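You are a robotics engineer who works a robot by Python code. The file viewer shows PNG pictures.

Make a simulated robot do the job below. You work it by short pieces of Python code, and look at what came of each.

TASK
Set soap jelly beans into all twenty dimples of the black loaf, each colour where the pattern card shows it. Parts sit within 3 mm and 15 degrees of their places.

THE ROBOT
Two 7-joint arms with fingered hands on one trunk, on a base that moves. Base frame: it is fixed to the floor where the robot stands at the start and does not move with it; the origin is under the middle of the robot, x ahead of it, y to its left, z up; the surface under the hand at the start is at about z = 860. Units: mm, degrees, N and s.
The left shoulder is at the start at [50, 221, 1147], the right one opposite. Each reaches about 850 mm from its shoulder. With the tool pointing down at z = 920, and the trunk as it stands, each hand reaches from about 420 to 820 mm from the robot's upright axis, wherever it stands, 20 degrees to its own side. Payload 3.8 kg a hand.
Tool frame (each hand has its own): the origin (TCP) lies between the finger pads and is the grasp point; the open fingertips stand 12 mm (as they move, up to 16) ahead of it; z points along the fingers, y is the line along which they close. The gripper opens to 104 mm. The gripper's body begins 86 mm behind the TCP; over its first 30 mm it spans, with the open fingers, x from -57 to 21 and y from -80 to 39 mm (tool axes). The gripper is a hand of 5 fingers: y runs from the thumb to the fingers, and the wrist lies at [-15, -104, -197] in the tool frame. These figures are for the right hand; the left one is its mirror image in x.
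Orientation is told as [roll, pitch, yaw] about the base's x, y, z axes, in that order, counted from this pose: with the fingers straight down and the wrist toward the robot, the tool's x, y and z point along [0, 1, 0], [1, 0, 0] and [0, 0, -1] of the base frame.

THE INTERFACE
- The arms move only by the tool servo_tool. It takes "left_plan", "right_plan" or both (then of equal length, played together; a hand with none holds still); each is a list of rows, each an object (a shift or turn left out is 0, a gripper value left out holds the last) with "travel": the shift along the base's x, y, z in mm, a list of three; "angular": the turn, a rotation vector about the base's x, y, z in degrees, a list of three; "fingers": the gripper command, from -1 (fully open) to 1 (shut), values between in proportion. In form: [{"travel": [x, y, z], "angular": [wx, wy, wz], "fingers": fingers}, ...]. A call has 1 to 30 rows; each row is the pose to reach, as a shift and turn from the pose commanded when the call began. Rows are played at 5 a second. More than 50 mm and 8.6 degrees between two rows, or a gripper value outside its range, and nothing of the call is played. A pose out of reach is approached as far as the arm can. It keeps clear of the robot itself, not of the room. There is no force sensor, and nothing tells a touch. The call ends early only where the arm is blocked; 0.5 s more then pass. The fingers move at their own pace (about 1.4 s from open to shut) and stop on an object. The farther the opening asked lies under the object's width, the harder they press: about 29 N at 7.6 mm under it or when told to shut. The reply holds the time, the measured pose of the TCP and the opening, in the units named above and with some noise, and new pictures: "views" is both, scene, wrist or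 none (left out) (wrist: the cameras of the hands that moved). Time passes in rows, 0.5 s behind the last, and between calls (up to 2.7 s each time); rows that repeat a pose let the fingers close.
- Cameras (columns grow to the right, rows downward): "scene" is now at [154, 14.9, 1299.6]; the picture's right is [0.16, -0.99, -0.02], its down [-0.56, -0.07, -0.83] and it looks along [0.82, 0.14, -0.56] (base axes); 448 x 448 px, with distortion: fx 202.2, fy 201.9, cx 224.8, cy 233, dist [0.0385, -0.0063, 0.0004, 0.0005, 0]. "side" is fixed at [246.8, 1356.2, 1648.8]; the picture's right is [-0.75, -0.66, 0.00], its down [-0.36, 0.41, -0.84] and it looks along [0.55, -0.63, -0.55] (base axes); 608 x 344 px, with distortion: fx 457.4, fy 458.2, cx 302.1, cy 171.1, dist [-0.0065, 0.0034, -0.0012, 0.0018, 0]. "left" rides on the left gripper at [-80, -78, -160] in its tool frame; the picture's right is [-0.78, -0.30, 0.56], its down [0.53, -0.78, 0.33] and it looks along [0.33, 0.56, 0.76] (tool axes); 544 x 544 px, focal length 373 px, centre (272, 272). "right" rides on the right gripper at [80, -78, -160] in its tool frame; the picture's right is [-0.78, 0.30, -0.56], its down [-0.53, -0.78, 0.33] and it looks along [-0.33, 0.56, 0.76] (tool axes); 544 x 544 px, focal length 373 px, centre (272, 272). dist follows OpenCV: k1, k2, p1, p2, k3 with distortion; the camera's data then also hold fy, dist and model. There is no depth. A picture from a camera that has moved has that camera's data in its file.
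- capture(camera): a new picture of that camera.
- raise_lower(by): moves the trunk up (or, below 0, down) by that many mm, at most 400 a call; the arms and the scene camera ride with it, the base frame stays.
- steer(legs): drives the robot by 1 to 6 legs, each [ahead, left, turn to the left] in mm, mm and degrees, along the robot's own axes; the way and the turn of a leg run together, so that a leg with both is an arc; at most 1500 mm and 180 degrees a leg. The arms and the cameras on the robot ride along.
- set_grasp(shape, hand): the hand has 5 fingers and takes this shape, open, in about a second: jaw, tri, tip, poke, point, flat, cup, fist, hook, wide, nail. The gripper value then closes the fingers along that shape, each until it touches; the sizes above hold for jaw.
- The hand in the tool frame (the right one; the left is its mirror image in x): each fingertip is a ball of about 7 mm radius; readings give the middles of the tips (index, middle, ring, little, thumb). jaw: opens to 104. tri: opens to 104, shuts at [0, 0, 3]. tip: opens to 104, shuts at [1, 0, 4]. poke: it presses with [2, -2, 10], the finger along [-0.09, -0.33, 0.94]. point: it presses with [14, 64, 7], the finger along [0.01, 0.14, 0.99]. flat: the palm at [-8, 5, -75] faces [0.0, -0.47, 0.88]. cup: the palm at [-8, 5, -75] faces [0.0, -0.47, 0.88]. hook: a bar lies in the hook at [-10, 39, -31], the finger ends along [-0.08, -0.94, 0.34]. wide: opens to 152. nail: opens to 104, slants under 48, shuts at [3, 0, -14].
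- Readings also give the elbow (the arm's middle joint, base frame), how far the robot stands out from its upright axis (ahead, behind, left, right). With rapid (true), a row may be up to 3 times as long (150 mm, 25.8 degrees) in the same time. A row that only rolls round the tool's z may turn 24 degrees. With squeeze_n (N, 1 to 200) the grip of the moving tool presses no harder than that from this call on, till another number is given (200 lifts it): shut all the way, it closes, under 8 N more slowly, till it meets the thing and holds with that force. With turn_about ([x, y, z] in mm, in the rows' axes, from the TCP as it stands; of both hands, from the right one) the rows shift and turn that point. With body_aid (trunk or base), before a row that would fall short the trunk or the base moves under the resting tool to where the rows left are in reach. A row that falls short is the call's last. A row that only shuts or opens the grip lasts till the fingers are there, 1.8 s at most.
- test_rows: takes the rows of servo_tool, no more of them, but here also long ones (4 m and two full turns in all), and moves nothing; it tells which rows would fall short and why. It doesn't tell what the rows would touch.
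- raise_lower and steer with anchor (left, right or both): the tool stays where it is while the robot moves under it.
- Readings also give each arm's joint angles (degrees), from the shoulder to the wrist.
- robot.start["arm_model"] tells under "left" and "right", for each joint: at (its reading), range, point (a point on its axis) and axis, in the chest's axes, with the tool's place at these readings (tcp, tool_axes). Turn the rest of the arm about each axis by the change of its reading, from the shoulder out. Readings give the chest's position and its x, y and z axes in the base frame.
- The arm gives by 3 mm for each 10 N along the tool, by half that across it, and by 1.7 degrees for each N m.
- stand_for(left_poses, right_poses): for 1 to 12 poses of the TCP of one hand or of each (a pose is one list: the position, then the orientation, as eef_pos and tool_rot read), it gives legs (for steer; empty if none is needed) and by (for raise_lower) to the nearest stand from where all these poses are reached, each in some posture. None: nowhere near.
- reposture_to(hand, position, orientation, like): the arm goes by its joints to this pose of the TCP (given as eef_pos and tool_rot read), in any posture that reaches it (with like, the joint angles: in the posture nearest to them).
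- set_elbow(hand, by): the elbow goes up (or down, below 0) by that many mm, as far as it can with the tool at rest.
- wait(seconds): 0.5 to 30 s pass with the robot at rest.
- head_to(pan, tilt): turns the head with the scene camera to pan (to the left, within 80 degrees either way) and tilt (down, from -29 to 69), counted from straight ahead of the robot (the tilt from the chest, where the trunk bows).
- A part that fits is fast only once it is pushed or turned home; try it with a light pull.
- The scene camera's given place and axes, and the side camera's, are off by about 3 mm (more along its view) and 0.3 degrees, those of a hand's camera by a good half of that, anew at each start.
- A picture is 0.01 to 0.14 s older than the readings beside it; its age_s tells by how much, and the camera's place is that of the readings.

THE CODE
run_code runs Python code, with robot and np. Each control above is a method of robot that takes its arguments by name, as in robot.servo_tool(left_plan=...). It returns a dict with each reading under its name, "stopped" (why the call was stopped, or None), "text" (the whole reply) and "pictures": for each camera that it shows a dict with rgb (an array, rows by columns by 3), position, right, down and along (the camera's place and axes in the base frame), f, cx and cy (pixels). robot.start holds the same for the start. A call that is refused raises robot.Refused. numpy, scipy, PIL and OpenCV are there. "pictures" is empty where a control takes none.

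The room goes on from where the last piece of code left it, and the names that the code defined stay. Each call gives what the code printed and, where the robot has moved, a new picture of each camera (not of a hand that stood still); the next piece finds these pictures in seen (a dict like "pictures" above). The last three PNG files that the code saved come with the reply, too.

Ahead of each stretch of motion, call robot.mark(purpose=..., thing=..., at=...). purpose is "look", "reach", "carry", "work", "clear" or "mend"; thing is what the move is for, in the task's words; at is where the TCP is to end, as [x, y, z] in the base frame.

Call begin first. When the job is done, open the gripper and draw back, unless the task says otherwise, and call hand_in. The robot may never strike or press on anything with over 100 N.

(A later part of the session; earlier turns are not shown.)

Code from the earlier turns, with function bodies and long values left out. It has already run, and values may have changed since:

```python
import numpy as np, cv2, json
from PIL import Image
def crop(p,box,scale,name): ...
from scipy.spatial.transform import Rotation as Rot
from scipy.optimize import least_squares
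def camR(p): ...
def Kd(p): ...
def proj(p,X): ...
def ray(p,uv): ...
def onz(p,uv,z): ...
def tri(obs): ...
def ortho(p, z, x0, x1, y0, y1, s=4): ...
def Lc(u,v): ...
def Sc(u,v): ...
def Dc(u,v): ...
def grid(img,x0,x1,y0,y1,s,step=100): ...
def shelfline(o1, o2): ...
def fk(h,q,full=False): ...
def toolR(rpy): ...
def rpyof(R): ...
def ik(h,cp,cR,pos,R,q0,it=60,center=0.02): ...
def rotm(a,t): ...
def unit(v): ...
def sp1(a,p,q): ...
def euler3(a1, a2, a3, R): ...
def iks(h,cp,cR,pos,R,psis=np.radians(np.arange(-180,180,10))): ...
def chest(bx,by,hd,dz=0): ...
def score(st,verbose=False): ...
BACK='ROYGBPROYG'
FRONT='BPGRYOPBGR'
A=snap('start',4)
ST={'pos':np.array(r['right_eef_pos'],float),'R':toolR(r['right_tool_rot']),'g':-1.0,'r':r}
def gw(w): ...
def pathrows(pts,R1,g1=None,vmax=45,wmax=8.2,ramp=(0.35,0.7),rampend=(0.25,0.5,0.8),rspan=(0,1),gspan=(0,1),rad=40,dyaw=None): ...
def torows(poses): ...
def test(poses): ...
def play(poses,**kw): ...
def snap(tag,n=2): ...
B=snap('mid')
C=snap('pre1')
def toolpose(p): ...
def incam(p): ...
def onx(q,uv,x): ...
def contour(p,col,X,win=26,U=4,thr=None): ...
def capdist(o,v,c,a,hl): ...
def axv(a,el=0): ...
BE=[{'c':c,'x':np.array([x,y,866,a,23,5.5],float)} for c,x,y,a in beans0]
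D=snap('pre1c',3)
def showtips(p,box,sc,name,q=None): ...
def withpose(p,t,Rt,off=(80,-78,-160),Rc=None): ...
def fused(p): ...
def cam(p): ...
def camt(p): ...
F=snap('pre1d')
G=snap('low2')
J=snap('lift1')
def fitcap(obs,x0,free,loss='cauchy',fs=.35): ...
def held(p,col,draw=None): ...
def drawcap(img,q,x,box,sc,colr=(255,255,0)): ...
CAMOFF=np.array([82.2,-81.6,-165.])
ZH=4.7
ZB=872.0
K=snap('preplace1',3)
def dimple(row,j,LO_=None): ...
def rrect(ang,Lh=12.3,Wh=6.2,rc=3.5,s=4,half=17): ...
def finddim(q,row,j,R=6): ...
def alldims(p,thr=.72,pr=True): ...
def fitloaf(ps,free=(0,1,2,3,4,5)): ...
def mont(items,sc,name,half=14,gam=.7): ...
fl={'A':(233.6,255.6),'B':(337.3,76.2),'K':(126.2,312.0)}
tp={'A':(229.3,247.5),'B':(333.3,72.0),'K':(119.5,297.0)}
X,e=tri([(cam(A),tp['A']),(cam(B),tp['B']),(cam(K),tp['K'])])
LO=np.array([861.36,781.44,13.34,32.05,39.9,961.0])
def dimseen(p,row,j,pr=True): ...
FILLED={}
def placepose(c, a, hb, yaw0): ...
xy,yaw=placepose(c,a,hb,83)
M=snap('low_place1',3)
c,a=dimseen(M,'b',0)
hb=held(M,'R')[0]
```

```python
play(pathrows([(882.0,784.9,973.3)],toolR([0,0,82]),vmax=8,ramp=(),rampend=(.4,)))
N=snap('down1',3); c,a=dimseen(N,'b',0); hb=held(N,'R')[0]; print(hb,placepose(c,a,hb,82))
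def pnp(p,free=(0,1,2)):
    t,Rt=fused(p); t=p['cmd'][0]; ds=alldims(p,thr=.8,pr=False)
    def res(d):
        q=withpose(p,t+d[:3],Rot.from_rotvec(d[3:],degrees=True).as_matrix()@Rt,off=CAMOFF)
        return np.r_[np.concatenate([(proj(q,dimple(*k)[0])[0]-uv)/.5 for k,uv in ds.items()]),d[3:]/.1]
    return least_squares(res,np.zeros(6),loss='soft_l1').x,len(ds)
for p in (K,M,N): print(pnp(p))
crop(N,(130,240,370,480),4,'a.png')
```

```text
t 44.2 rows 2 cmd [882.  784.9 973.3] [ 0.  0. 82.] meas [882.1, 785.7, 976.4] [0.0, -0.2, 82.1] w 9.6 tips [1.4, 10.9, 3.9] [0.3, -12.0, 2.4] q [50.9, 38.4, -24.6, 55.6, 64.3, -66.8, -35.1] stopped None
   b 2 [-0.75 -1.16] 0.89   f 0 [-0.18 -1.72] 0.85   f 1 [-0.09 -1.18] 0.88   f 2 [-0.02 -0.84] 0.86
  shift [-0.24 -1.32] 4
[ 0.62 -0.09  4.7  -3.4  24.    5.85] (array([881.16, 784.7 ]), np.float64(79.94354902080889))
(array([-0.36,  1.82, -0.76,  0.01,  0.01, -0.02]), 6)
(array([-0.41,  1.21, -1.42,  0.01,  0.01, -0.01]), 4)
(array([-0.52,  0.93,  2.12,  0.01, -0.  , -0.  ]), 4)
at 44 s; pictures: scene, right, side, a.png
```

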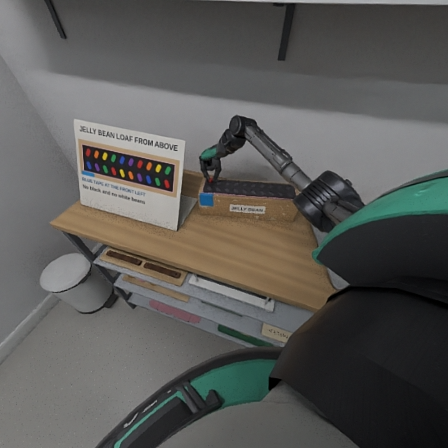

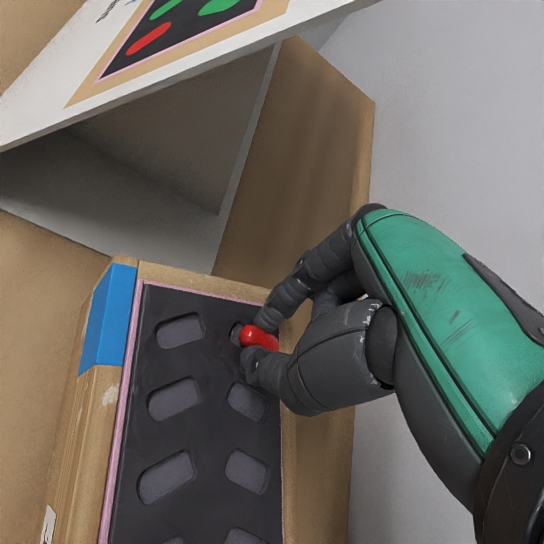

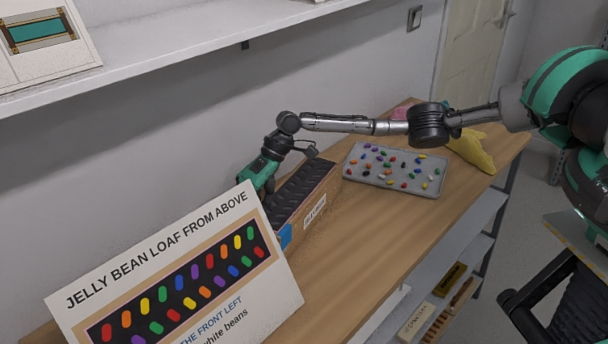

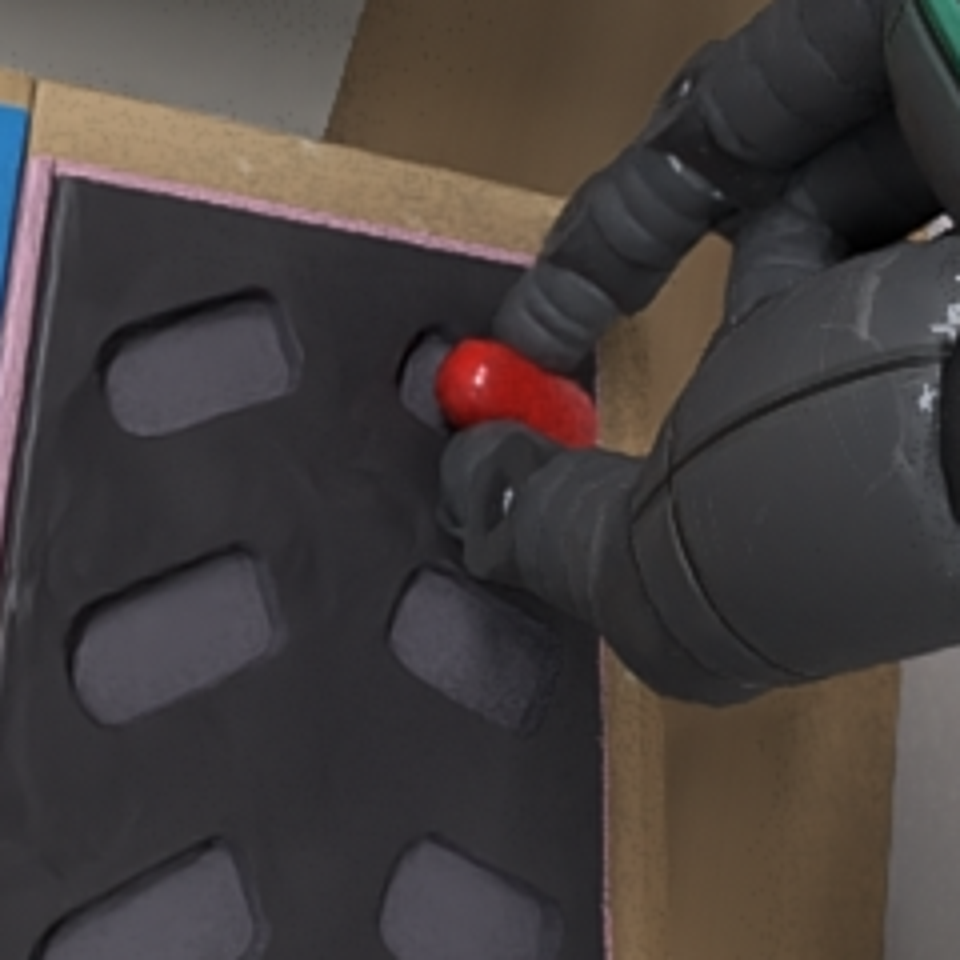

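```python
robot.mark(purpose="clear",thing="red jelly bean",at=[875,770,1020])
p0=np.array([881.7,784.8,976.6])
play([(p0,ST['R'],ST['g']),(p0,ST['R'],gw(19))])
O=snap('released1')
play(pathrows([(881.7,784.8,1000),(875,770,1025)],ST['R'],gw(22),vmax=25,gspan=(.4,1)))
Q=snap('after1',3)
Image.fromarray(np.hstack([np.array(crop(p,(150,260,330,460),4,'a.png')) for p in (O,Q)])).save('a.png')
FILLED[('b',0)]='R'
def checkplaced(p,row,j,col,zb=964.8):
    c,a=dimseen(p,row,j,pr=False); t,Rt=fused(p); q=withpose(p,p['cmd'][0],Rt,off=CAMOFF)
    ct=contour(q,col,np.r_[c[:2],zb])
    if ct is None: return None
    x,e=fitcap([(q,ct)],np.r_[c[:2],zb,a,24,5.85],[0,1,3]); d=x[:3]-c
    return 'along %.1f across %.1f angle %.1f fit %.2f'%(d@axv(a),d@axv(a+90),x[3]-a,e)
for z in (964,966,968): print(z,checkplaced(O,'b',0,'R',z),'|',checkplaced(Q,'b',0,'R',z))
```

```text
t 45.8 rows 2 cmd [881.7 784.8 976.6] [ 0.  0. 82.] meas [882.1, 786.2, 976.6] [0.0, -0.1, 82.1] w 19.3 tips [1.0, 16.0, 3.7] [0.2, -18.2, 3.1] q [50.9, 38.5, -24.7, 55.8, 64.2, -67.0, -34.9] stopped None
t 47.3 rows 5 cmd [ 875.  770. 1025.] [ 0.  0. 82.] meas [876.2, 771.5, 1023.5] [0.0, -0.1, 82.0] w 22.1 tips [0.0, 18.6, 4.3] [0.2, -18.2, 3.1] q [50.2, 42.8, -22.9, 64.9, 65.0, -72.6, -29.6] stopped None
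964 along -0.4 across 2.0 angle -4.1 fit 0.50 | along -1.0 across 1.4 angle -9.9 fit 0.78
966 along -1.2 across 1.0 angle -3.5 fit 0.39 | along -0.8 across -0.0 angle -2.0 fit 0.63
968 along -2.0 across 0.0 angle -3.1 fit 0.32 | along -2.3 across -0.3 angle -8.7 fit 0.55
at 47 s; pictures: scene, right, side, a.png
```

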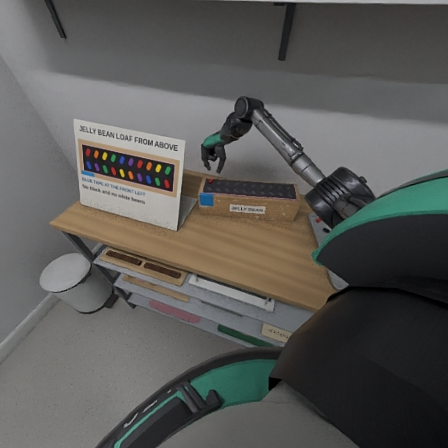

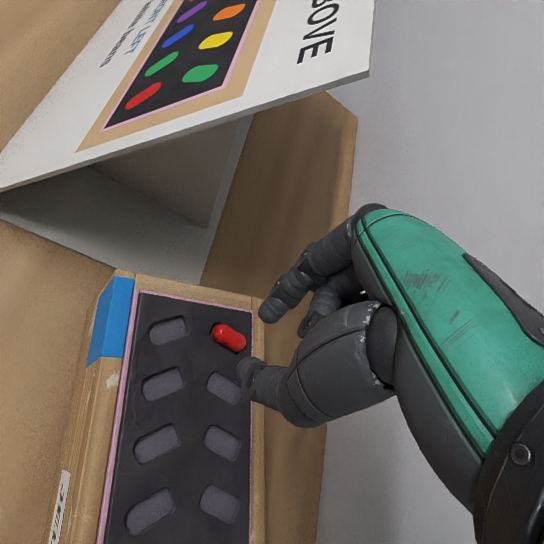

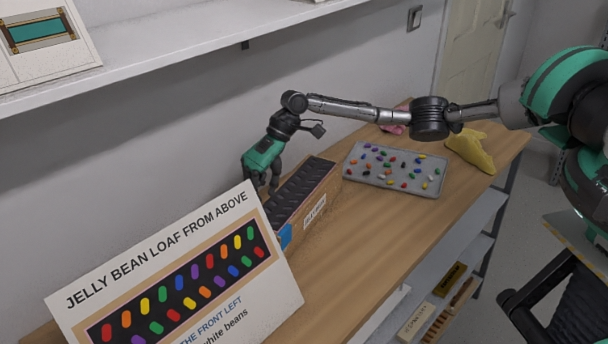

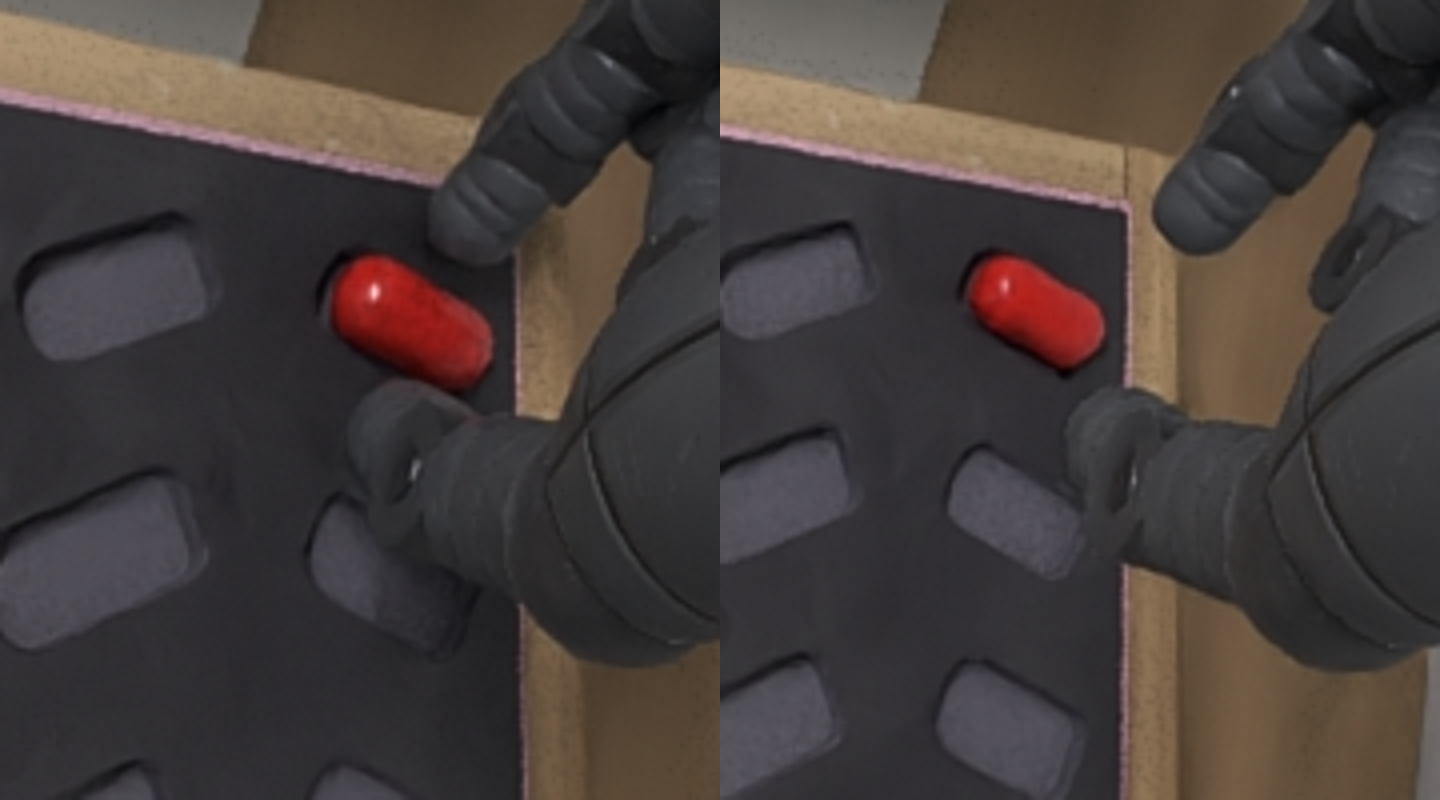

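```python
BE[17]['gone']=True
for bn in BE: bn['x'][2]=ZB; bn['x'][4:6]=[24,5.85]; bn['x'][:2]+=[-4.8,-4.0]
def updatemap(p,pr=True,skip=()):
    q=cam(p)
    for i,bn in enumerate(BE):
        if bn.get('gone') or i in skip: continue
        c=contour(q,bn['c'],bn['x'][:3])
        if c is None or len(c)<30: continue
        x,e=fitcap([(q,c)],bn['x'],[0,1,3]); x2,e2=fitcap([(q,c)],x,[0,1,3,4,5],loss='linear')
        d=np.linalg.norm(x[:3]-q['position']); good=e<.3 and 22.5<x2[4]<26 and 5.4<x2[5]<6.3 and e2<.3
        if good:
            if pr and np.linalg.norm(x[:2]-bn['x'][:2])>2.5: print('  moved/updated',i,bn['c'],(x-bn['x'])[[0,1,3]])
            w=1/d**2; W=bn.get('w',0)*.6
            if np.linalg.norm(x[:2]-bn['x'][:2])>3: W=0
            bn['x']=(bn['x']*W+x*w)/(W+w); bn['w']=W+w
for p in (B,C,F,G,J): updatemap(p)
for i,bn in enumerate(BE): print(i,bn['c'],bn['x'][[0,1,3]],'seen' if 'w' in bn else '')
# tray rim
print(tri([(cam(C),(180.3,131.0)),(cam(D),(210,96))]), tri([(cam(C),(117.8,432)),(cam(F),(106,505))]))
b=(630,1020,70,430)
Image.fromarray(grid(ortho(cam(B),878,*b,s=2.5),*b,2.5,50)).save('a.png')
Image.fromarray(grid(ortho(cam(F),878,*b,s=2.5),*b,2.5,50)).save('b.png')
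cpN=np.array(ST['r']['chest position']); cRN=np.array(ST['r']['chest axes']).T
for i,bn in enumerate(BE):
    if bn.get('gone'): continue
    o=[]
    for yaw in [bn['x'][3]+k for k in(-90,90,270) if -70<=bn['x'][3]+k<=200]:
        s=[x for x in iks('right',cpN,cRN,np.r_[bn['x'][:2],877],toolR([0,0,yaw])) if x[1][5]<0 and x[2][2]>1000]
        s.sort(key=lambda x:-x[0]); o.append('%d: %s'%(yaw,('%d %s'%(s[0][0],s[0][1].round(0))) if s else 'none'))
    print(i,bn['c'],' | '.join(o))
```

```text
moved/updated 3 O [-2.53 -1.24  7.14]
  moved/updated 7 G [-3.17 -1.22 -3.53]
0 P [965.2 196.   42. ] 
1 P [933.2 200.   72. ] 
2 B [936.2 262.  -72. ] 
3 O [938.67 310.76  65.14] seen
4 R [917.2 368.  -35. ] 
5 O [889.77 299.3  -28.91] seen
6 P [890.2 238.  -14. ] 
7 G [894.03 200.78 -16.53] seen
8 R [854.2 214.   86. ] 
9 G [849.2 257.    7. ] 
10 O [823.51 289.51  73.41] seen
11 Y [787.21 333.71  69.7 ] seen
12 R [749.02 320.28 -83.  ] seen
13 G [758.78 257.71 -32.91] seen
14 B [758.24 222.    47.92] seen
15 B [786.2 170.  -24. ] 
16 Y [788.99 137.96  27.03] seen
17 R [740.2 149.    0. ] 
18 G [710.02 184.23 -51.62] seen
19 Y [701.75 281.66 -73.24] seen
(array([648.8 , 305.17, 876.14]), [array([0.3, 0.3]), array([-0.3, -0.4])]) (array([715.09,  96.44, 875.37]), [array([-0.1, -0. ]), array([ 0.1, -0. ])])
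0 P -48: 49 [ 18.  98. -69.  72.  67. -42. 106.] | 132: none
1 P -18: 50 [-15.  29.  61.  84.  18. -64.  18.] | 162: none
2 B 18: 50 [-13.  31.  61.  80.  42. -64. -22.] | 198: none
3 O -24: 47 [ 57.  99. -98.  89.  46. -45. 103.] | 155: none
4 R 55: 46 [-20.  43.  44.  77.  71. -64. -47.]
5 O 61: 40 [-25.  40.  55.  75.  76. -72. -62.]
6 P 76: 34 [-27.  50.  55.  55.  88. -81. -87.]
7 G 73: 34 [-32.  55.  53.  47.  98. -78. -92.]
8 R -4: 38 [-27.  17.  65. 101.  31. -64.   5.] | 176: 13 [  66.   53.  131.   28. -116. -101.  156.]
9 G 97: 28 [ -34.   52.   50.   61.   97.  -87. -100.]
10 O -16: 29 [ 20. 114. -81. 114.  20. -38. 136.] | 163: 19 [ -24.   79.    1.   56.  115.  -95. -150.]
11 Y -20: 21 [  7. 113. -68. 123.  23. -48. 143.] | 159: 26 [  21.   94.  -64.   73.  138.  -78. -146.]
12 R 6: 17 [ 74.  -2. 124. 127. -15. -77. -97.] | 186: 26 [  85.   15.  120.   86. -115.  -85.  133.]
13 G 57: 31 [-30.  12.  72. 103.  67. -84. -63.]
14 B -42: 22 [ 71.   1. 121. 122. -28. -49. -49.] | 137: 21 [  83.  110. -125.   72.  138.  -77. -143.]
15 B 66: 28 [-36.  27.  75.  79.  80. -87. -81.]
16 Y -62: 32 [ 58.  10. 113. 107. -48. -49. -10.] | 117: 17 [ 131.  124. -129.   46.  105.  -98. -133.]
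18 G 38: 24 [-42.   2.  77. 107.  72. -72. -54.]
19 Y 16: 15 [ 58.  -1. 124. 128.  -6. -95. -99.] | 196: 29 [  77.    7.  115.   99. -106.  -83.  114.]
at 47 s; pictures: a.png, b.png
```

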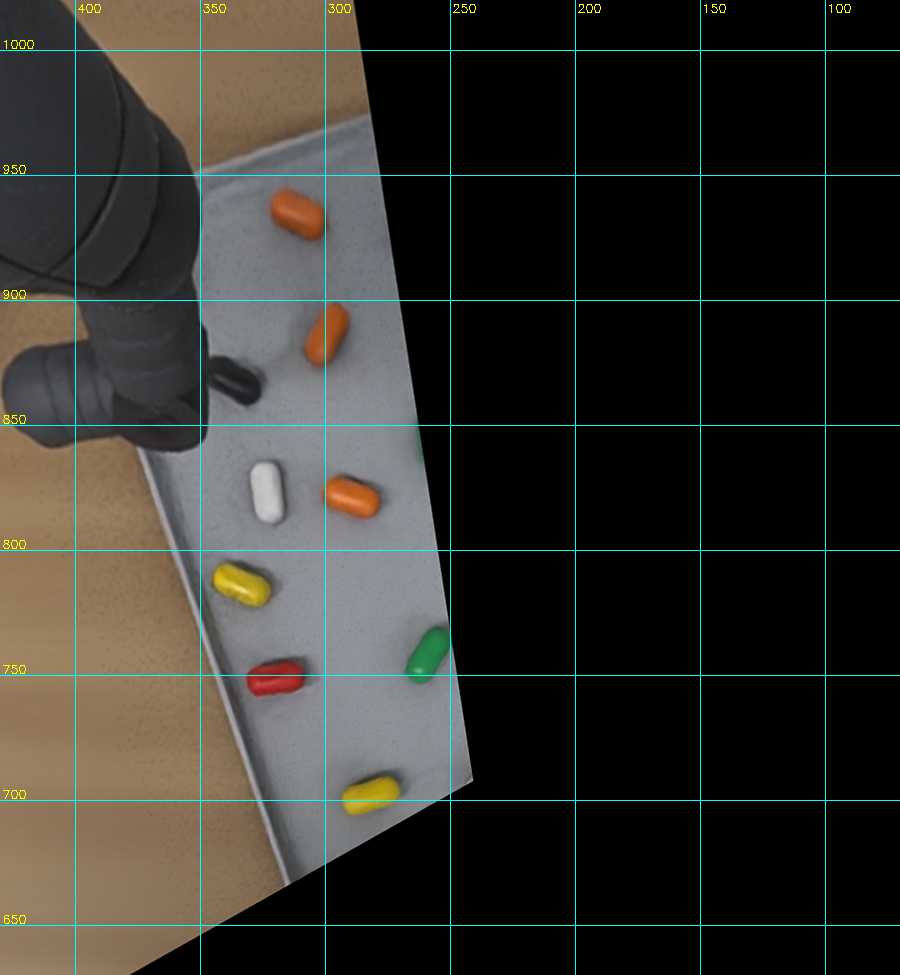

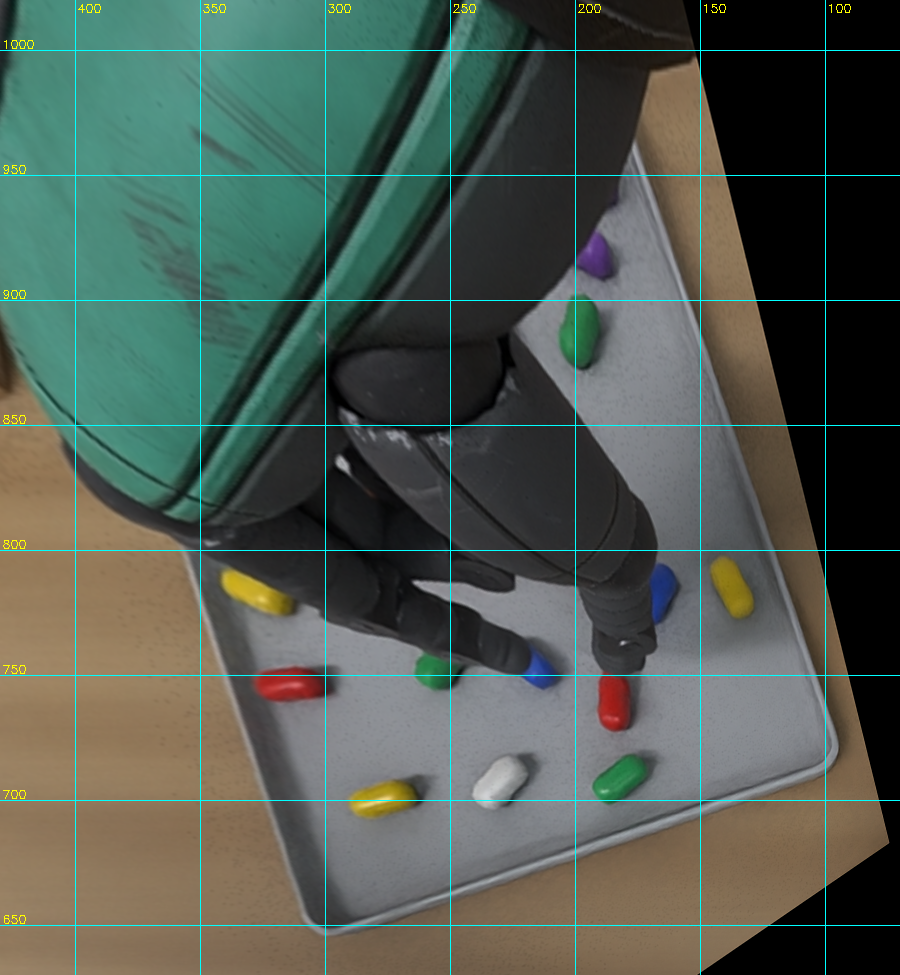

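```python
OTH=[np.array([871.5,338,ZB,50,24,5.85]),np.array([809,222,ZB,-70,24,5.85]),np.array([826,325,ZB,3,24,5.85]),np.array([710,234,ZB,-46,24,5.85])]
RIM=np.array([(645.5,308.5,875),(717.5,93.5,875),(1007,190,875),(935,405,875)])
def segd(a,b,c,d):
    t=np.linspace(0,1,15)[:,None]; P_=a+(b-a)*t; u=np.clip((P_-c)@(d-c)/((d-c)@(d-c)),0,1); return np.linalg.norm(P_-(c+u[:,None]*(d-c)),axis=1).min()
def fingers(w): return [('idx',(0,w/2+6.5,4),(0,w/2+18,-10),6.5),('thb',(0,-w/2-8,3),(0,-w/2-21,-13),8.6)]
def clearance(i,yaw,w=19,gone=(),shift=(0,0)):
    Rt=toolR([0,0,yaw]); t=np.r_[BE[i]['x'][:2],876.7]+Rt@np.r_[shift,0]; out=[]
    obs=[(str(k),b_['x']) for k,b_ in enumerate(BE) if k!=i and not b_.get('gone') and k not in gone]+[('bw',x) for x in OTH]
    for nm,a,b_,rr in fingers(w):
        a=t+Rt@np.array(a,float); b_=t+Rt@np.array(b_,float)
        ds=[(segd(a,b_,x[:3]-6*axv(x[3]),x[:3]+6*axv(x[3]))-rr-6,k) for k,x in obs]+[(segd(a,b_,RIM[k],RIM[(k+1)%4])-rr-2,'rim') for k in range(4)]
        ds.sort(); out.append('%s %.1f(%s) %.1f(%s)'%(nm,ds[0][0],ds[0][1],ds[1][0],ds[1][1]))
    return ', '.join(out)
for i,bn in enumerate(BE):
    if bn.get('gone'): continue
    print(i,bn['c'],' | '.join('%d: %s'%(yaw,clearance(i,yaw)) for yaw in [bn['x'][3]+k for k in(-90,90,270) if -70<=bn['x'][3]+k<=170]))
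```

```text
0 P -48: idx -6.4(rim) 20.8(rim), thb 3.6(1) 24.4(rim) | 132: idx 5.9(1) 25.2(rim), thb -9.1(rim) 18.5(rim)
1 P -18: idx -2.2(0) 11.5(rim), thb 1.8(7) 18.6(6) | 162: idx 4.2(7) 21.0(6), thb -4.8(0) 9.0(rim)
2 B 18: idx 12.0(rim) 28.8(3), thb 11.5(6) 31.8(5)
3 O -24: idx 3.0(rim) 28.4(2), thb 19.6(5) 28.6(rim) | 155: idx 21.9(5) 29.6(rim), thb 0.6(rim) 26.5(2)
4 R 55: idx 3.4(rim) 8.4(rim), thb 15.1(bw) 29.3(rim)
5 O 61: idx 23.0(bw) 26.4(3), thb 15.9(9) 24.1(6)
6 P 76: idx 22.5(5) 26.6(9), thb 1.5(7) 16.5(8)
7 G 73: idx 4.6(6) 25.4(1), thb 15.0(rim) 28.1(8)
8 R -4: idx 5.0(7) 16.8(6), thb 6.4(bw) 27.0(9)
9 G 97: idx 13.8(10) 32.5(5), thb 1.9(8) 18.5(6)
10 O -16: idx 15.3(9) 28.5(bw), thb 18.4(bw) 21.2(11) | 163: idx 20.3(bw) 23.6(11), thb 12.9(9) 27.1(bw)
11 Y -20: idx 2.1(bw) 22.2(10), thb -2.3(rim) 10.1(12) | 159: idx 0.1(rim) 12.5(12), thb -0.5(bw) 19.7(10)
12 R 6: idx 4.3(11) 16.3(rim), thb 7.1(rim) 24.3(19)
13 G 57: idx 31.2(12) 32.5(14), thb 6.3(14) 18.5(bw)
14 B -42: idx 22.0(15) 25.3(bw), thb 12.9(13) 14.6(bw) | 137: idx 15.1(13) 17.0(bw), thb 19.4(15) 22.9(bw)
15 B 66: idx 16.7(bw) 31.5(16), thb 2.9(16) 21.3(rim)
16 Y -62: idx -7.0(rim) 31.6(15), thb 1.4(15) 26.3(rim) | 117: idx 3.9(15) 27.0(rim), thb -9.5(rim) 30.9(15)
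18 G 38: idx 19.0(14) 22.8(bw), thb -7.2(rim) 44.5(bw)
19 Y 16: idx 23.5(12) 28.6(13), thb 9.8(rim) 29.0(bw)
at 47 s; pictures: none, as the robot has not moved
```

```python
NAME={'R':'red','O':'orange','Y':'yellow','G':'green','B':'blue','P':'purple'}
CUR={}
def yawnow(): return float(rpyof(ST['R'])[2])
def checked(ps,**kw):
    t=test(ps)
    if not t.startswith('every row is in reach'): print(t); raise RuntimeError('not in reach')
    return play(ps,**kw)
def cmdcam(p):
    t,Rt=fused(p); return withpose(p,np.r_[p['cmd'][0][:2],t[2]],Rt,off=CAMOFF)
def fingermask(q_tool,p,c):
    """True for outline points that are not next to the thumb or the index"""
    tips=p['r']['right_fingertips']; w=max(np.linalg.norm(np.array(tips[0])-tips[4])-14.5,6)
    v=ray(q_tool,c); o=q_tool['position']; keep=np.ones(len(c),bool)
    segs=[((0,-w/2-7.5,3),(0,-w/2-21,-13),9.6),((0,-w/2-21,-13),(0,-w/2-24,-55),12),((0.5,w/2+6.5,4),(0.5,w/2+18,-10),7)]
    for k,(a,b_,rr) in enumerate(segs):
        a=np.array(a,float);b_=np.array(b_,float)
        keep&=capdist(o,v,(a+b_)/2,unit(b_-a),np.linalg.norm(b_-a)/2)>rr
    return keep
def seebean(p,col,x0):
    q=cmdcam(p); c=contour(q,col,x0[:3])
    if c is None: return None,None
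    k=fingermask(camt(p),p,c); x,e=fitcap([(q,c[k])],x0,[0,1,3]); 
    return x,(round(e,2),round(k.mean(),2))
def view(items,name,box=(170,270,330,430),sc=3):
    ims=[]
    for p,q,x in items:
        im=np.array(Image.fromarray(p['rgb']).crop(box).resize(((box[2]-box[0])*sc,(box[3]-box[1])*sc),Image.BICUBIC))
        im=(255*(im/255.)**.75).astype(np.uint8)
        if x is not None: drawcap(im,q,x,box,sc,(255,255,255))
        cv2.putText(im,p['tag'],(4,14),0,.5,(0,255,255),1); ims.append(im)
    Image.fromarray(np.hstack(ims)).save(name)
def approach(i,yaw,w=20,zpre=925):
    bn=BE[i]; bx,by=bn['x'][:2]; CUR.clear(); CUR.update(i=i,col=bn['c'],w=w,rel=yaw-bn['x'][3],views=[])
    robot.mark(purpose="reach",thing=NAME[bn['c']]+" jelly bean",at=[float(bx),float(by),877.0])
    x0,y0,z0=ST['pos']; pts=[]
    if y0>430:
        if z0<1000: pts.append((x0,y0,1015))
        y2=min(max(by+70,390),y0-20); f=(y0-y2)/(y0-by)
        pts.append((x0+(bx-x0)*f,y2,1015 if by<330 else 1025))
        if by>300: pts.append((bx,by,965))
    pts.append((bx,by,zpre))
    dy=yaw-yawnow()
    checked(pathrows(pts,toolR([0,0,yaw]),gw(w),rad=70,dyaw=dy,rspan=(0.05 if z0<1000 else 0,1),gspan=(.15,.5)))
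    p=snap('pre%d'%i); CUR['pre']=p; updatemap(p)
    x,e=seebean(p,bn['c'],bn['x']); print('bean',None if x is None else x[[0,1,3]],e,'map',bn['x'][[0,1,3]],'dz',round(fused(p)[0][2]-ST['pos'][2],2))
    CUR['x']=x; CUR['views'].append((p,cmdcam(p),x))
    return x
PIN=np.array([0.4,-0.3,0])   # middle of the pinch in the tool frame
ZC=876.3
def descend(shift=(0,0),hover=1.0,yaw=None):
    x=CUR['x']; p=CUR['pre']; dz=float(np.clip(fused(p)[0][2]-ST['pos'][2],-1.5,1))
    if yaw is None: yaw=yawnow()+((x[3]+CUR['rel']-yawnow()+90)%180-90)
    Rt=toolR([0,0,yaw]); xy=x[:2]-(Rt@(PIN-np.r_[shift,0]))[:2]; CUR['zc']=ZC-dz; CUR['shift']=shift
    checked(pathrows([(xy[0],xy[1],ST['pos'][2]-20),(xy[0],xy[1],CUR['zc']+hover)],Rt,vmax=18,rad=10,rspan=(0,.5),ramp=(.5,),rampend=(.2,.5)))
    p=snap('low%d'%CUR['i']); x2,e=seebean(p,CUR['col'],x); CUR['views'].append((p,cmdcam(p),x2)); CUR['low']=p
    if x2 is None: print('bean not seen'); return None
    off=Rt.T@(x2[:3]-ST['pos']); print('in tool frame',off[:2]-PIN[:2],'angle',round((x2[3]-yaw)%180,1),e,'dz',round(fused(p)[0][2]-ST['pos'][2],2)); CUR['off']=off[:2]-PIN[:2]
    return CUR['off']
def held(p,col,a0=0):
    q=camt(p); c=contour(q,col,(0,0,ZH),thr=.62)
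    if c is None: return None
    k=fingermask(q,p,c); x,er=fitcap([(q,c[k])],[0,0,ZH,a0,24,5.85],[0,1,3]); return x,er,k.mean()
def pinch(corr=(0,0)):
    p0=ST['pos']+ST['R']@np.r_[corr,0]; p0[2]=CUR['zc']
    r=play([(p0,ST['R'],ST['g']),(p0,ST['R'],1.0)],squeeze_n=5)
    p=snap('shut%d'%CUR['i']); a0=(CUR['rel']+90+90)%180-90; h=held(p,CUR['col'],a0); CUR['hb']=h[0]; print('held',h)
    CUR['views'].append((p,camt(p),h[0])); return r['right_grip_width']
x=approach(14,138)
view(CUR['views'],'a.png')
```

```text
t 51.0 rows 16 cmd [758.2 222.  925. ] [  0.   0. 138.] meas [759.9, 222.2, 924.3] [-0.3, 0.2, 138.0] w 20.8 tips [0.1, 17.3, 4.3] [0.2, -18.2, 3.1] q [-48.6, 47.6, 59.7, 78.0, 94.1, -109.0, -125.8] stopped None
  moved/updated 4 R [-0.59 -2.5  -1.03]
bean [759.74 221.79  49.24] (0.16, np.float64(0.85)) map [759.52 222.23  48.87] dz -0.21
at 51 s; pictures: scene, right, side, a.png
```

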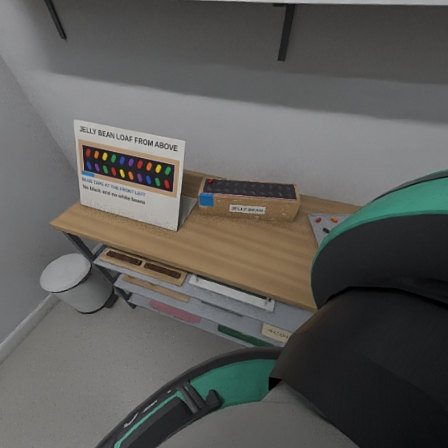

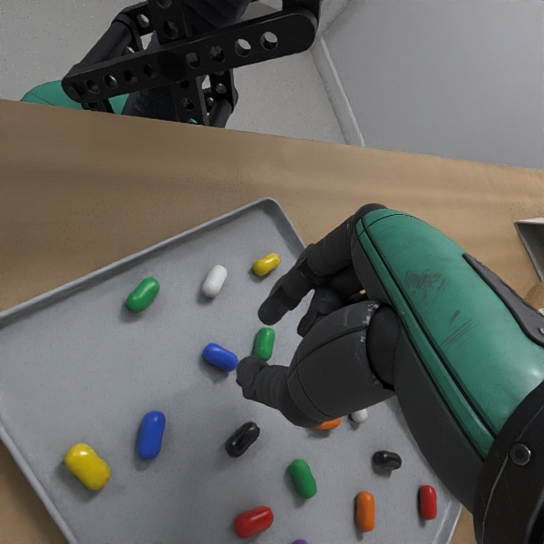

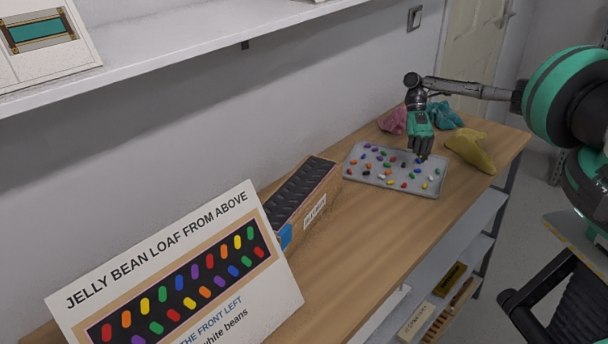

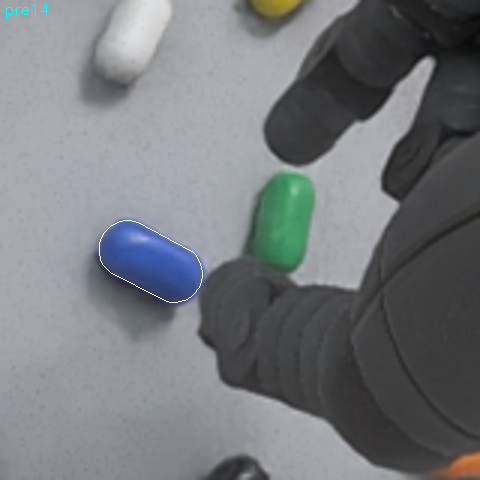

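```python
off=descend()
if off is not None and abs(off[0])<2.5 and abs(off[1])<3:
    w=pinch(corr=(off[0] if abs(off[0])>.8 else 0,0))
view(CUR['views'],'a.png')
```

```text
t 52.2 rows 5 cmd [759.8 222.3 877.5] [  0.    0.  139.3] meas [760.2, 222.5, 876.6] [-0.1, -0.1, 139.3] w 20.8 tips [0.1, 17.3, 4.3] [0.2, -18.2, 3.1] q [-44.2, 48.4, 51.4, 71.9, 91.7, -104.6, -131.3] stopped None
in tool frame [-0.13 -0.31] angle 89.4 (0.22, np.float64(0.9)) dz 0.2
t 53.7 rows 2 cmd [759.8 222.3 876.5] [  0.    0.  139.3] meas [760.2, 222.4, 876.7] [-0.2, -0.1, 139.3] w 5.2 tips [1.3, 10.2, 5.2] [0.1, -13.6, 3.2] q [-44.2, 48.4, 51.5, 71.8, 91.7, -104.5, -131.3] stopped None
held (array([ 0.8 , -1.93,  4.7 ,  2.44, 24.  ,  5.85]), 0.20983532826225826, np.float64(0.5895522388059702))
at 54 s; pictures: scene, right, side, a.png
```

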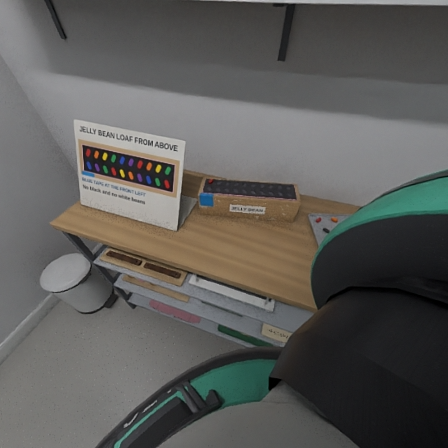

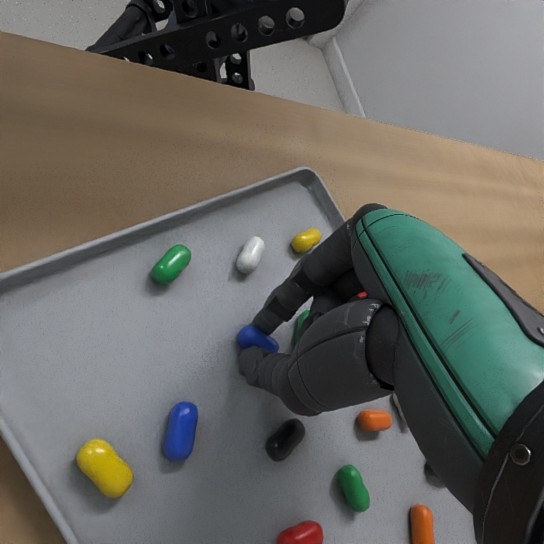

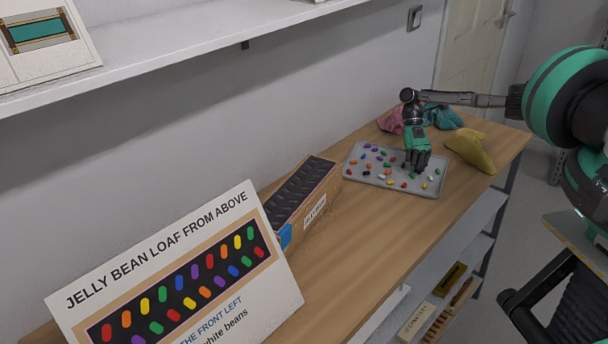

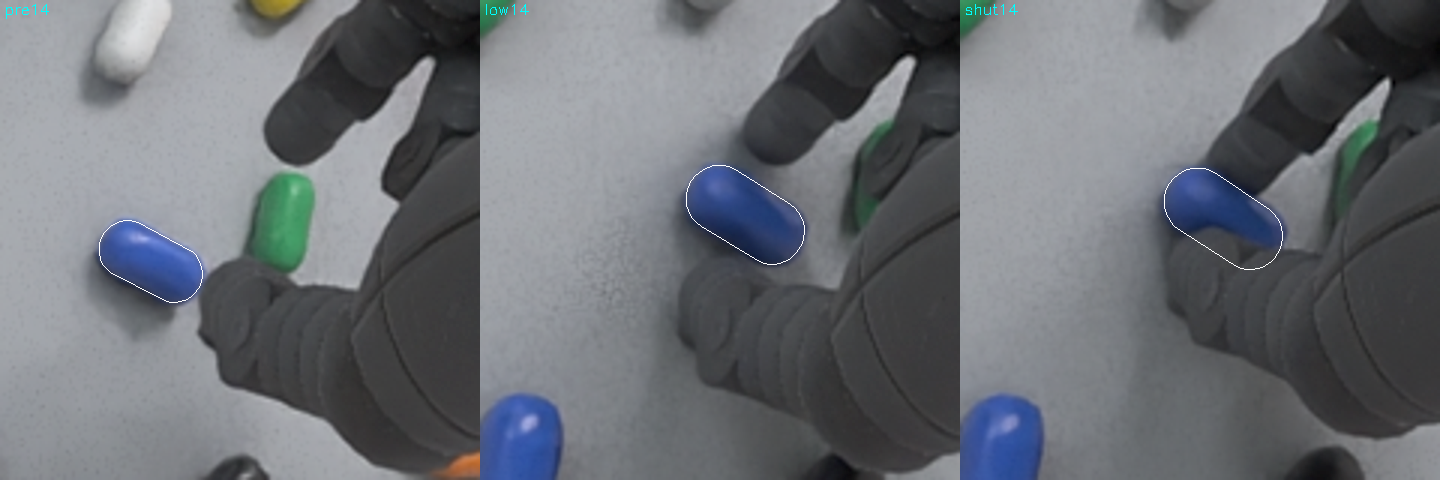

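```python
LO=np.array([861.3,781.3,13.38,32.05,39.9,961.2])
ZP=976.2
def carry(row,j,yaw0=None,zpre=1016):
    c,a=dimple(row,j); hb=CUR['hb'].copy()
    assert (BACK if row=='b' else FRONT)[j]==CUR['col'] and (row,j) not in FILLED
    if abs(hb[3])<7: hb[3]=0
    xy,yaw=placepose(c,a,hb,a+90 if yaw0 is None else yaw0); CUR.update(row=row,j=j); BE[CUR['i']]['gone']=True
    robot.mark(purpose="carry",thing=NAME[CUR['col']]+" jelly bean",at=[float(xy[0]),float(xy[1]),976.5])
    x0,y0,z0=ST['pos']; y2=min(max(y0+70,390),xy[1]-30); f=(y2-y0)/(xy[1]-y0)
    pts=[(x0,y0,935 if y0<300 else 975),(x0+(xy[0]-x0)*f,y2,1022),(xy[0],xy[1],zpre)]
    checked(pathrows(pts,toolR([0,0,yaw]),rad=70,dyaw=yaw-yawnow(),rspan=(.06,1),ramp=(.15,.35,.7)))
    p=snap('over %s%d'%(row,j),3); h=held(p,CUR['col'],hb[3]); print('held',h); CUR['over']=p
    CUR['views'].append((p,camt(p),None if h is None else h[0]))
    if h is None: return False
    CUR['hb']=h[0]; return True
def dimseen(p,row,j,pr=True):
    q=cmdcam(p); D_=[];W=[]
    for rr in 'bf':
        for k in range(max(0,j-2),min(10,j+4)):
            if (rr,k) in FILLED: continue
            f=finddim(q,rr,k)
            if f and f[1]>.8:
                D_.append((f[0]-dimple(rr,k)[0])[:2]); W.append(1/(1+np.linalg.norm(dimple(rr,k)[0]-dimple(row,j)[0])/25)**2)
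                if pr: print('  %s%d'%(rr,k),D_[-1].round(1),end='')
    d=np.average(D_,0,W) if D_ else np.zeros(2)
    if pr: print('  shift',d)
    c,a=dimple(row,j); CUR['nd']=len(D_); return np.r_[c[:2]+d,c[2]],a
def setdown(hover=.4):
    p=CUR['over']; c,a=dimseen(p,CUR['row'],CUR['j']); hb=CUR['hb'].copy()
    if abs(hb[3])<7: hb[3]*=.3
    xy,yaw=placepose(c,a,hb,yawnow()); dz=float(np.clip(fused(p)[0][2]-ST['pos'][2],-1.5,1)); zc=ZP-dz+hover
    checked(pathrows([(xy[0],xy[1],ST['pos'][2]-15),(xy[0],xy[1],zc)],toolR([0,0,yaw]),vmax=16,rad=10,rspan=(0,.5),ramp=(.5,),rampend=(.2,.5)))
    p=snap('down',3); h=held(p,CUR['col'],hb[3]); c2,a=dimseen(p,CUR['row'],CUR['j']); CUR['down']=p
    if CUR['nd']==0: c2=c
    bpos=ST['pos']+ST['R']@h[0][:3]; d=bpos-c2; err=np.array([d@axv(a),d@axv(a+90)]); CUR['err']=err; CUR['dxy']=-d[:2]
    print('held',h,'error along/across',err,'fused z',fused(p)[0][2].round(1))
    CUR['views'].append((p,camt(p),h[0])); return err
def contour2(q,col,X):
    return contour(q,col,X,thr=.72)
def checkplaced(p,row,j,col,zb=966,ret=False):
    c,a=dimseen(p,row,j,pr=False); q=cmdcam(p); ct=contour2(q,col,np.r_[c[:2],zb])
    if ct is None: return None
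    k=fingermask(camt(p),p,ct)
    if k.sum()<15: return None
    x,e=fitcap([(q,ct[k])],np.r_[c[:2],zb,a,24,5.85],[0,1,3,4,5],loss='soft_l1'); d=x[:3]-c
    if ret: return x
    return '%s%d along %.1f across %.1f angle %.1f (L %.1f r %.1f fit %.2f, %d dimples)'%(row,j,d@axv(a),d@axv(a+90),x[3]-a,x[4],x[5],e,CUR['nd'])
def release(w=17.5,corr=None):
    p0=ST['pos'].copy(); rows=[]
    if corr is not None: p0[:2]+=corr; rows.append((p0,ST['R'],ST['g']))
    robot.mark(purpose="clear",thing=NAME[CUR['col']]+" jelly bean",at=[float(p0[0]),float(p0[1]),1015.0])
    play(rows+[(p0,ST['R'],gw(w))])
    FILLED[(CUR['row'],CUR['j'])]=CUR['col']
    p=snap('let go',2); print(checkplaced(p,CUR['row'],CUR['j'],CUR['col'])); CUR['views'].append((p,cmdcam(p),None)); CUR['rel_p']=p
ok=carry('f',0)
print(dimseen(CUR['over'],'f',0))
view(CUR['views'][-1:],'a.png',box=(130,230,370,500))
```

```text
t 58.3 rows 18 cmd [ 841.5  778.7 1016. ] [  0.    0.  123.4] meas [841.5, 780.9, 1014.9] [0.2, 0.3, 123.6] w 4.9 tips [0.7, 11.4, 5.2] [0.0, -11.8, 3.0] q [66.2, 34.3, -31.9, 38.0, 79.5, -88.9, -77.3] stopped None
held (array([ 0.65, -1.79,  4.7 , -0.6 , 24.  ,  5.85]), 0.1456281430528037, np.float64(0.5555555555555556))
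  b2 [ 1.8 -1.3]  f0 [ 1.5 -1. ]  f1 [ 1.5 -1.1]  f2 [ 1.8 -1.3]  f3 [ 1.9 -1.5]  shift [ 1.53 -1.06]
(array([843.42, 775.62, 961.2 ]), np.float64(33.38))
at 58 s; pictures: scene, right, side, a.png
```

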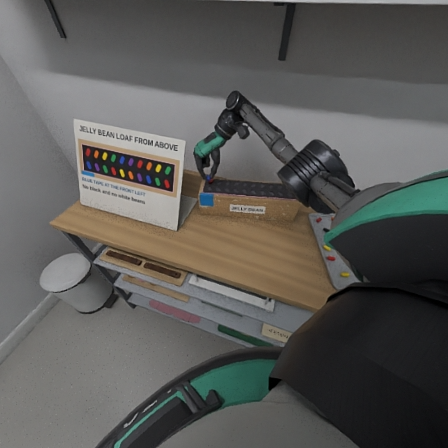

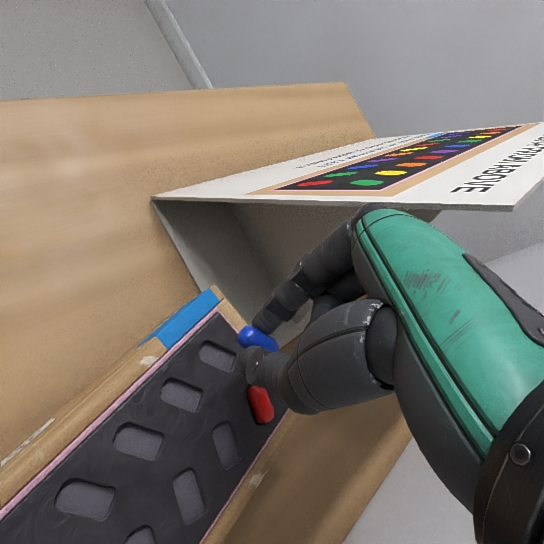

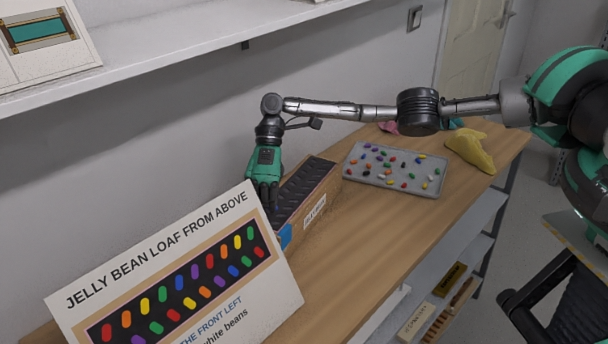

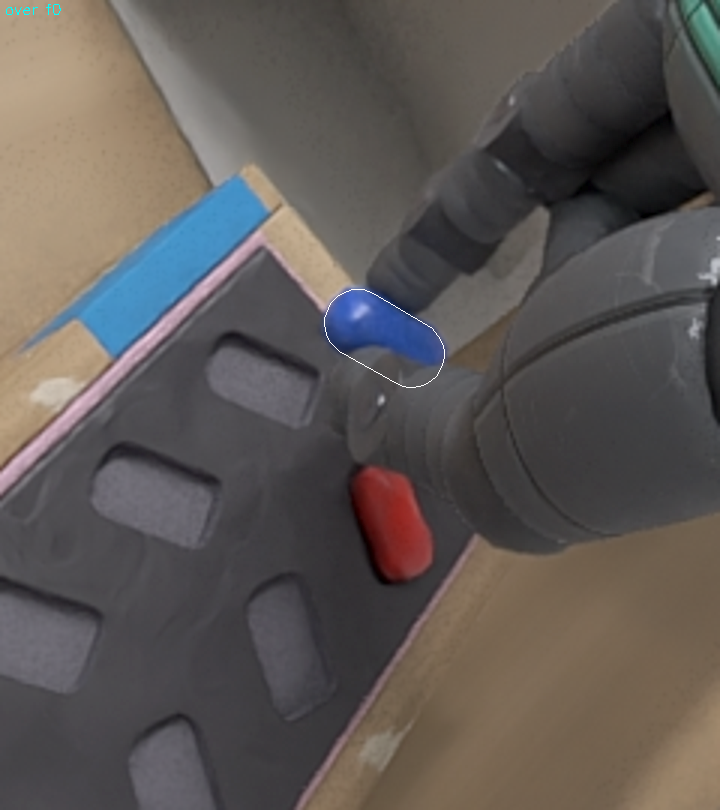

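```python
err=setdown()
if np.abs(err).max()<1.6: release()
view(CUR['views'][-2:],'a.png',box=(150,250,350,460))
```

```text
b2 [ 1.8 -1.3]  f0 [ 1.5 -1. ]  f1 [ 1.5 -1.1]  f2 [ 1.8 -1.3]  f3 [ 1.9 -1.5]  shift [ 1.53 -1.06]
t 59.5 rows 5 cmd [843.  777.5 977.1] [  0.    0.  123.2] meas [843.8, 776.8, 976.8] [0.2, 0.1, 123.1] w 4.7 tips [0.2, 10.5, 4.9] [0.0, -11.8, 3.0] q [64.7, 32.6, -31.5, 33.0, 78.9, -85.6, -81.6] stopped None
  b2 [ 0.5 -0.5]  f1 [ 0.5 -0.4]  f2 [ 1.  -0.5]  f3 [ 0.9 -0.7]  shift [ 0.65 -0.5 ]
held (array([ 1.  , -1.41,  4.7 , -0.2 , 24.  ,  5.85]), 0.18797737311859208, np.float64(0.5074626865671642)) error along/across [ 0.08 -0.57] fused z 977.2
t 61.0 rows 1 cmd [843.  777.5 977.1] [  0.    0.  123.2] meas [843.7, 777.2, 976.5] [0.2, 0.1, 123.1] w 17.2 tips [0.3, 16.9, 3.6] [0.0, -16.5, 3.0] q [64.7, 32.5, -31.6, 33.0, 78.9, -85.5, -81.6] stopped None
f0 along 0.9 across 2.0 angle 0.4 (L 25.1 r 6.1 fit 0.13, 4 dimples)
at 61 s; pictures: scene, right, side, a.png
```

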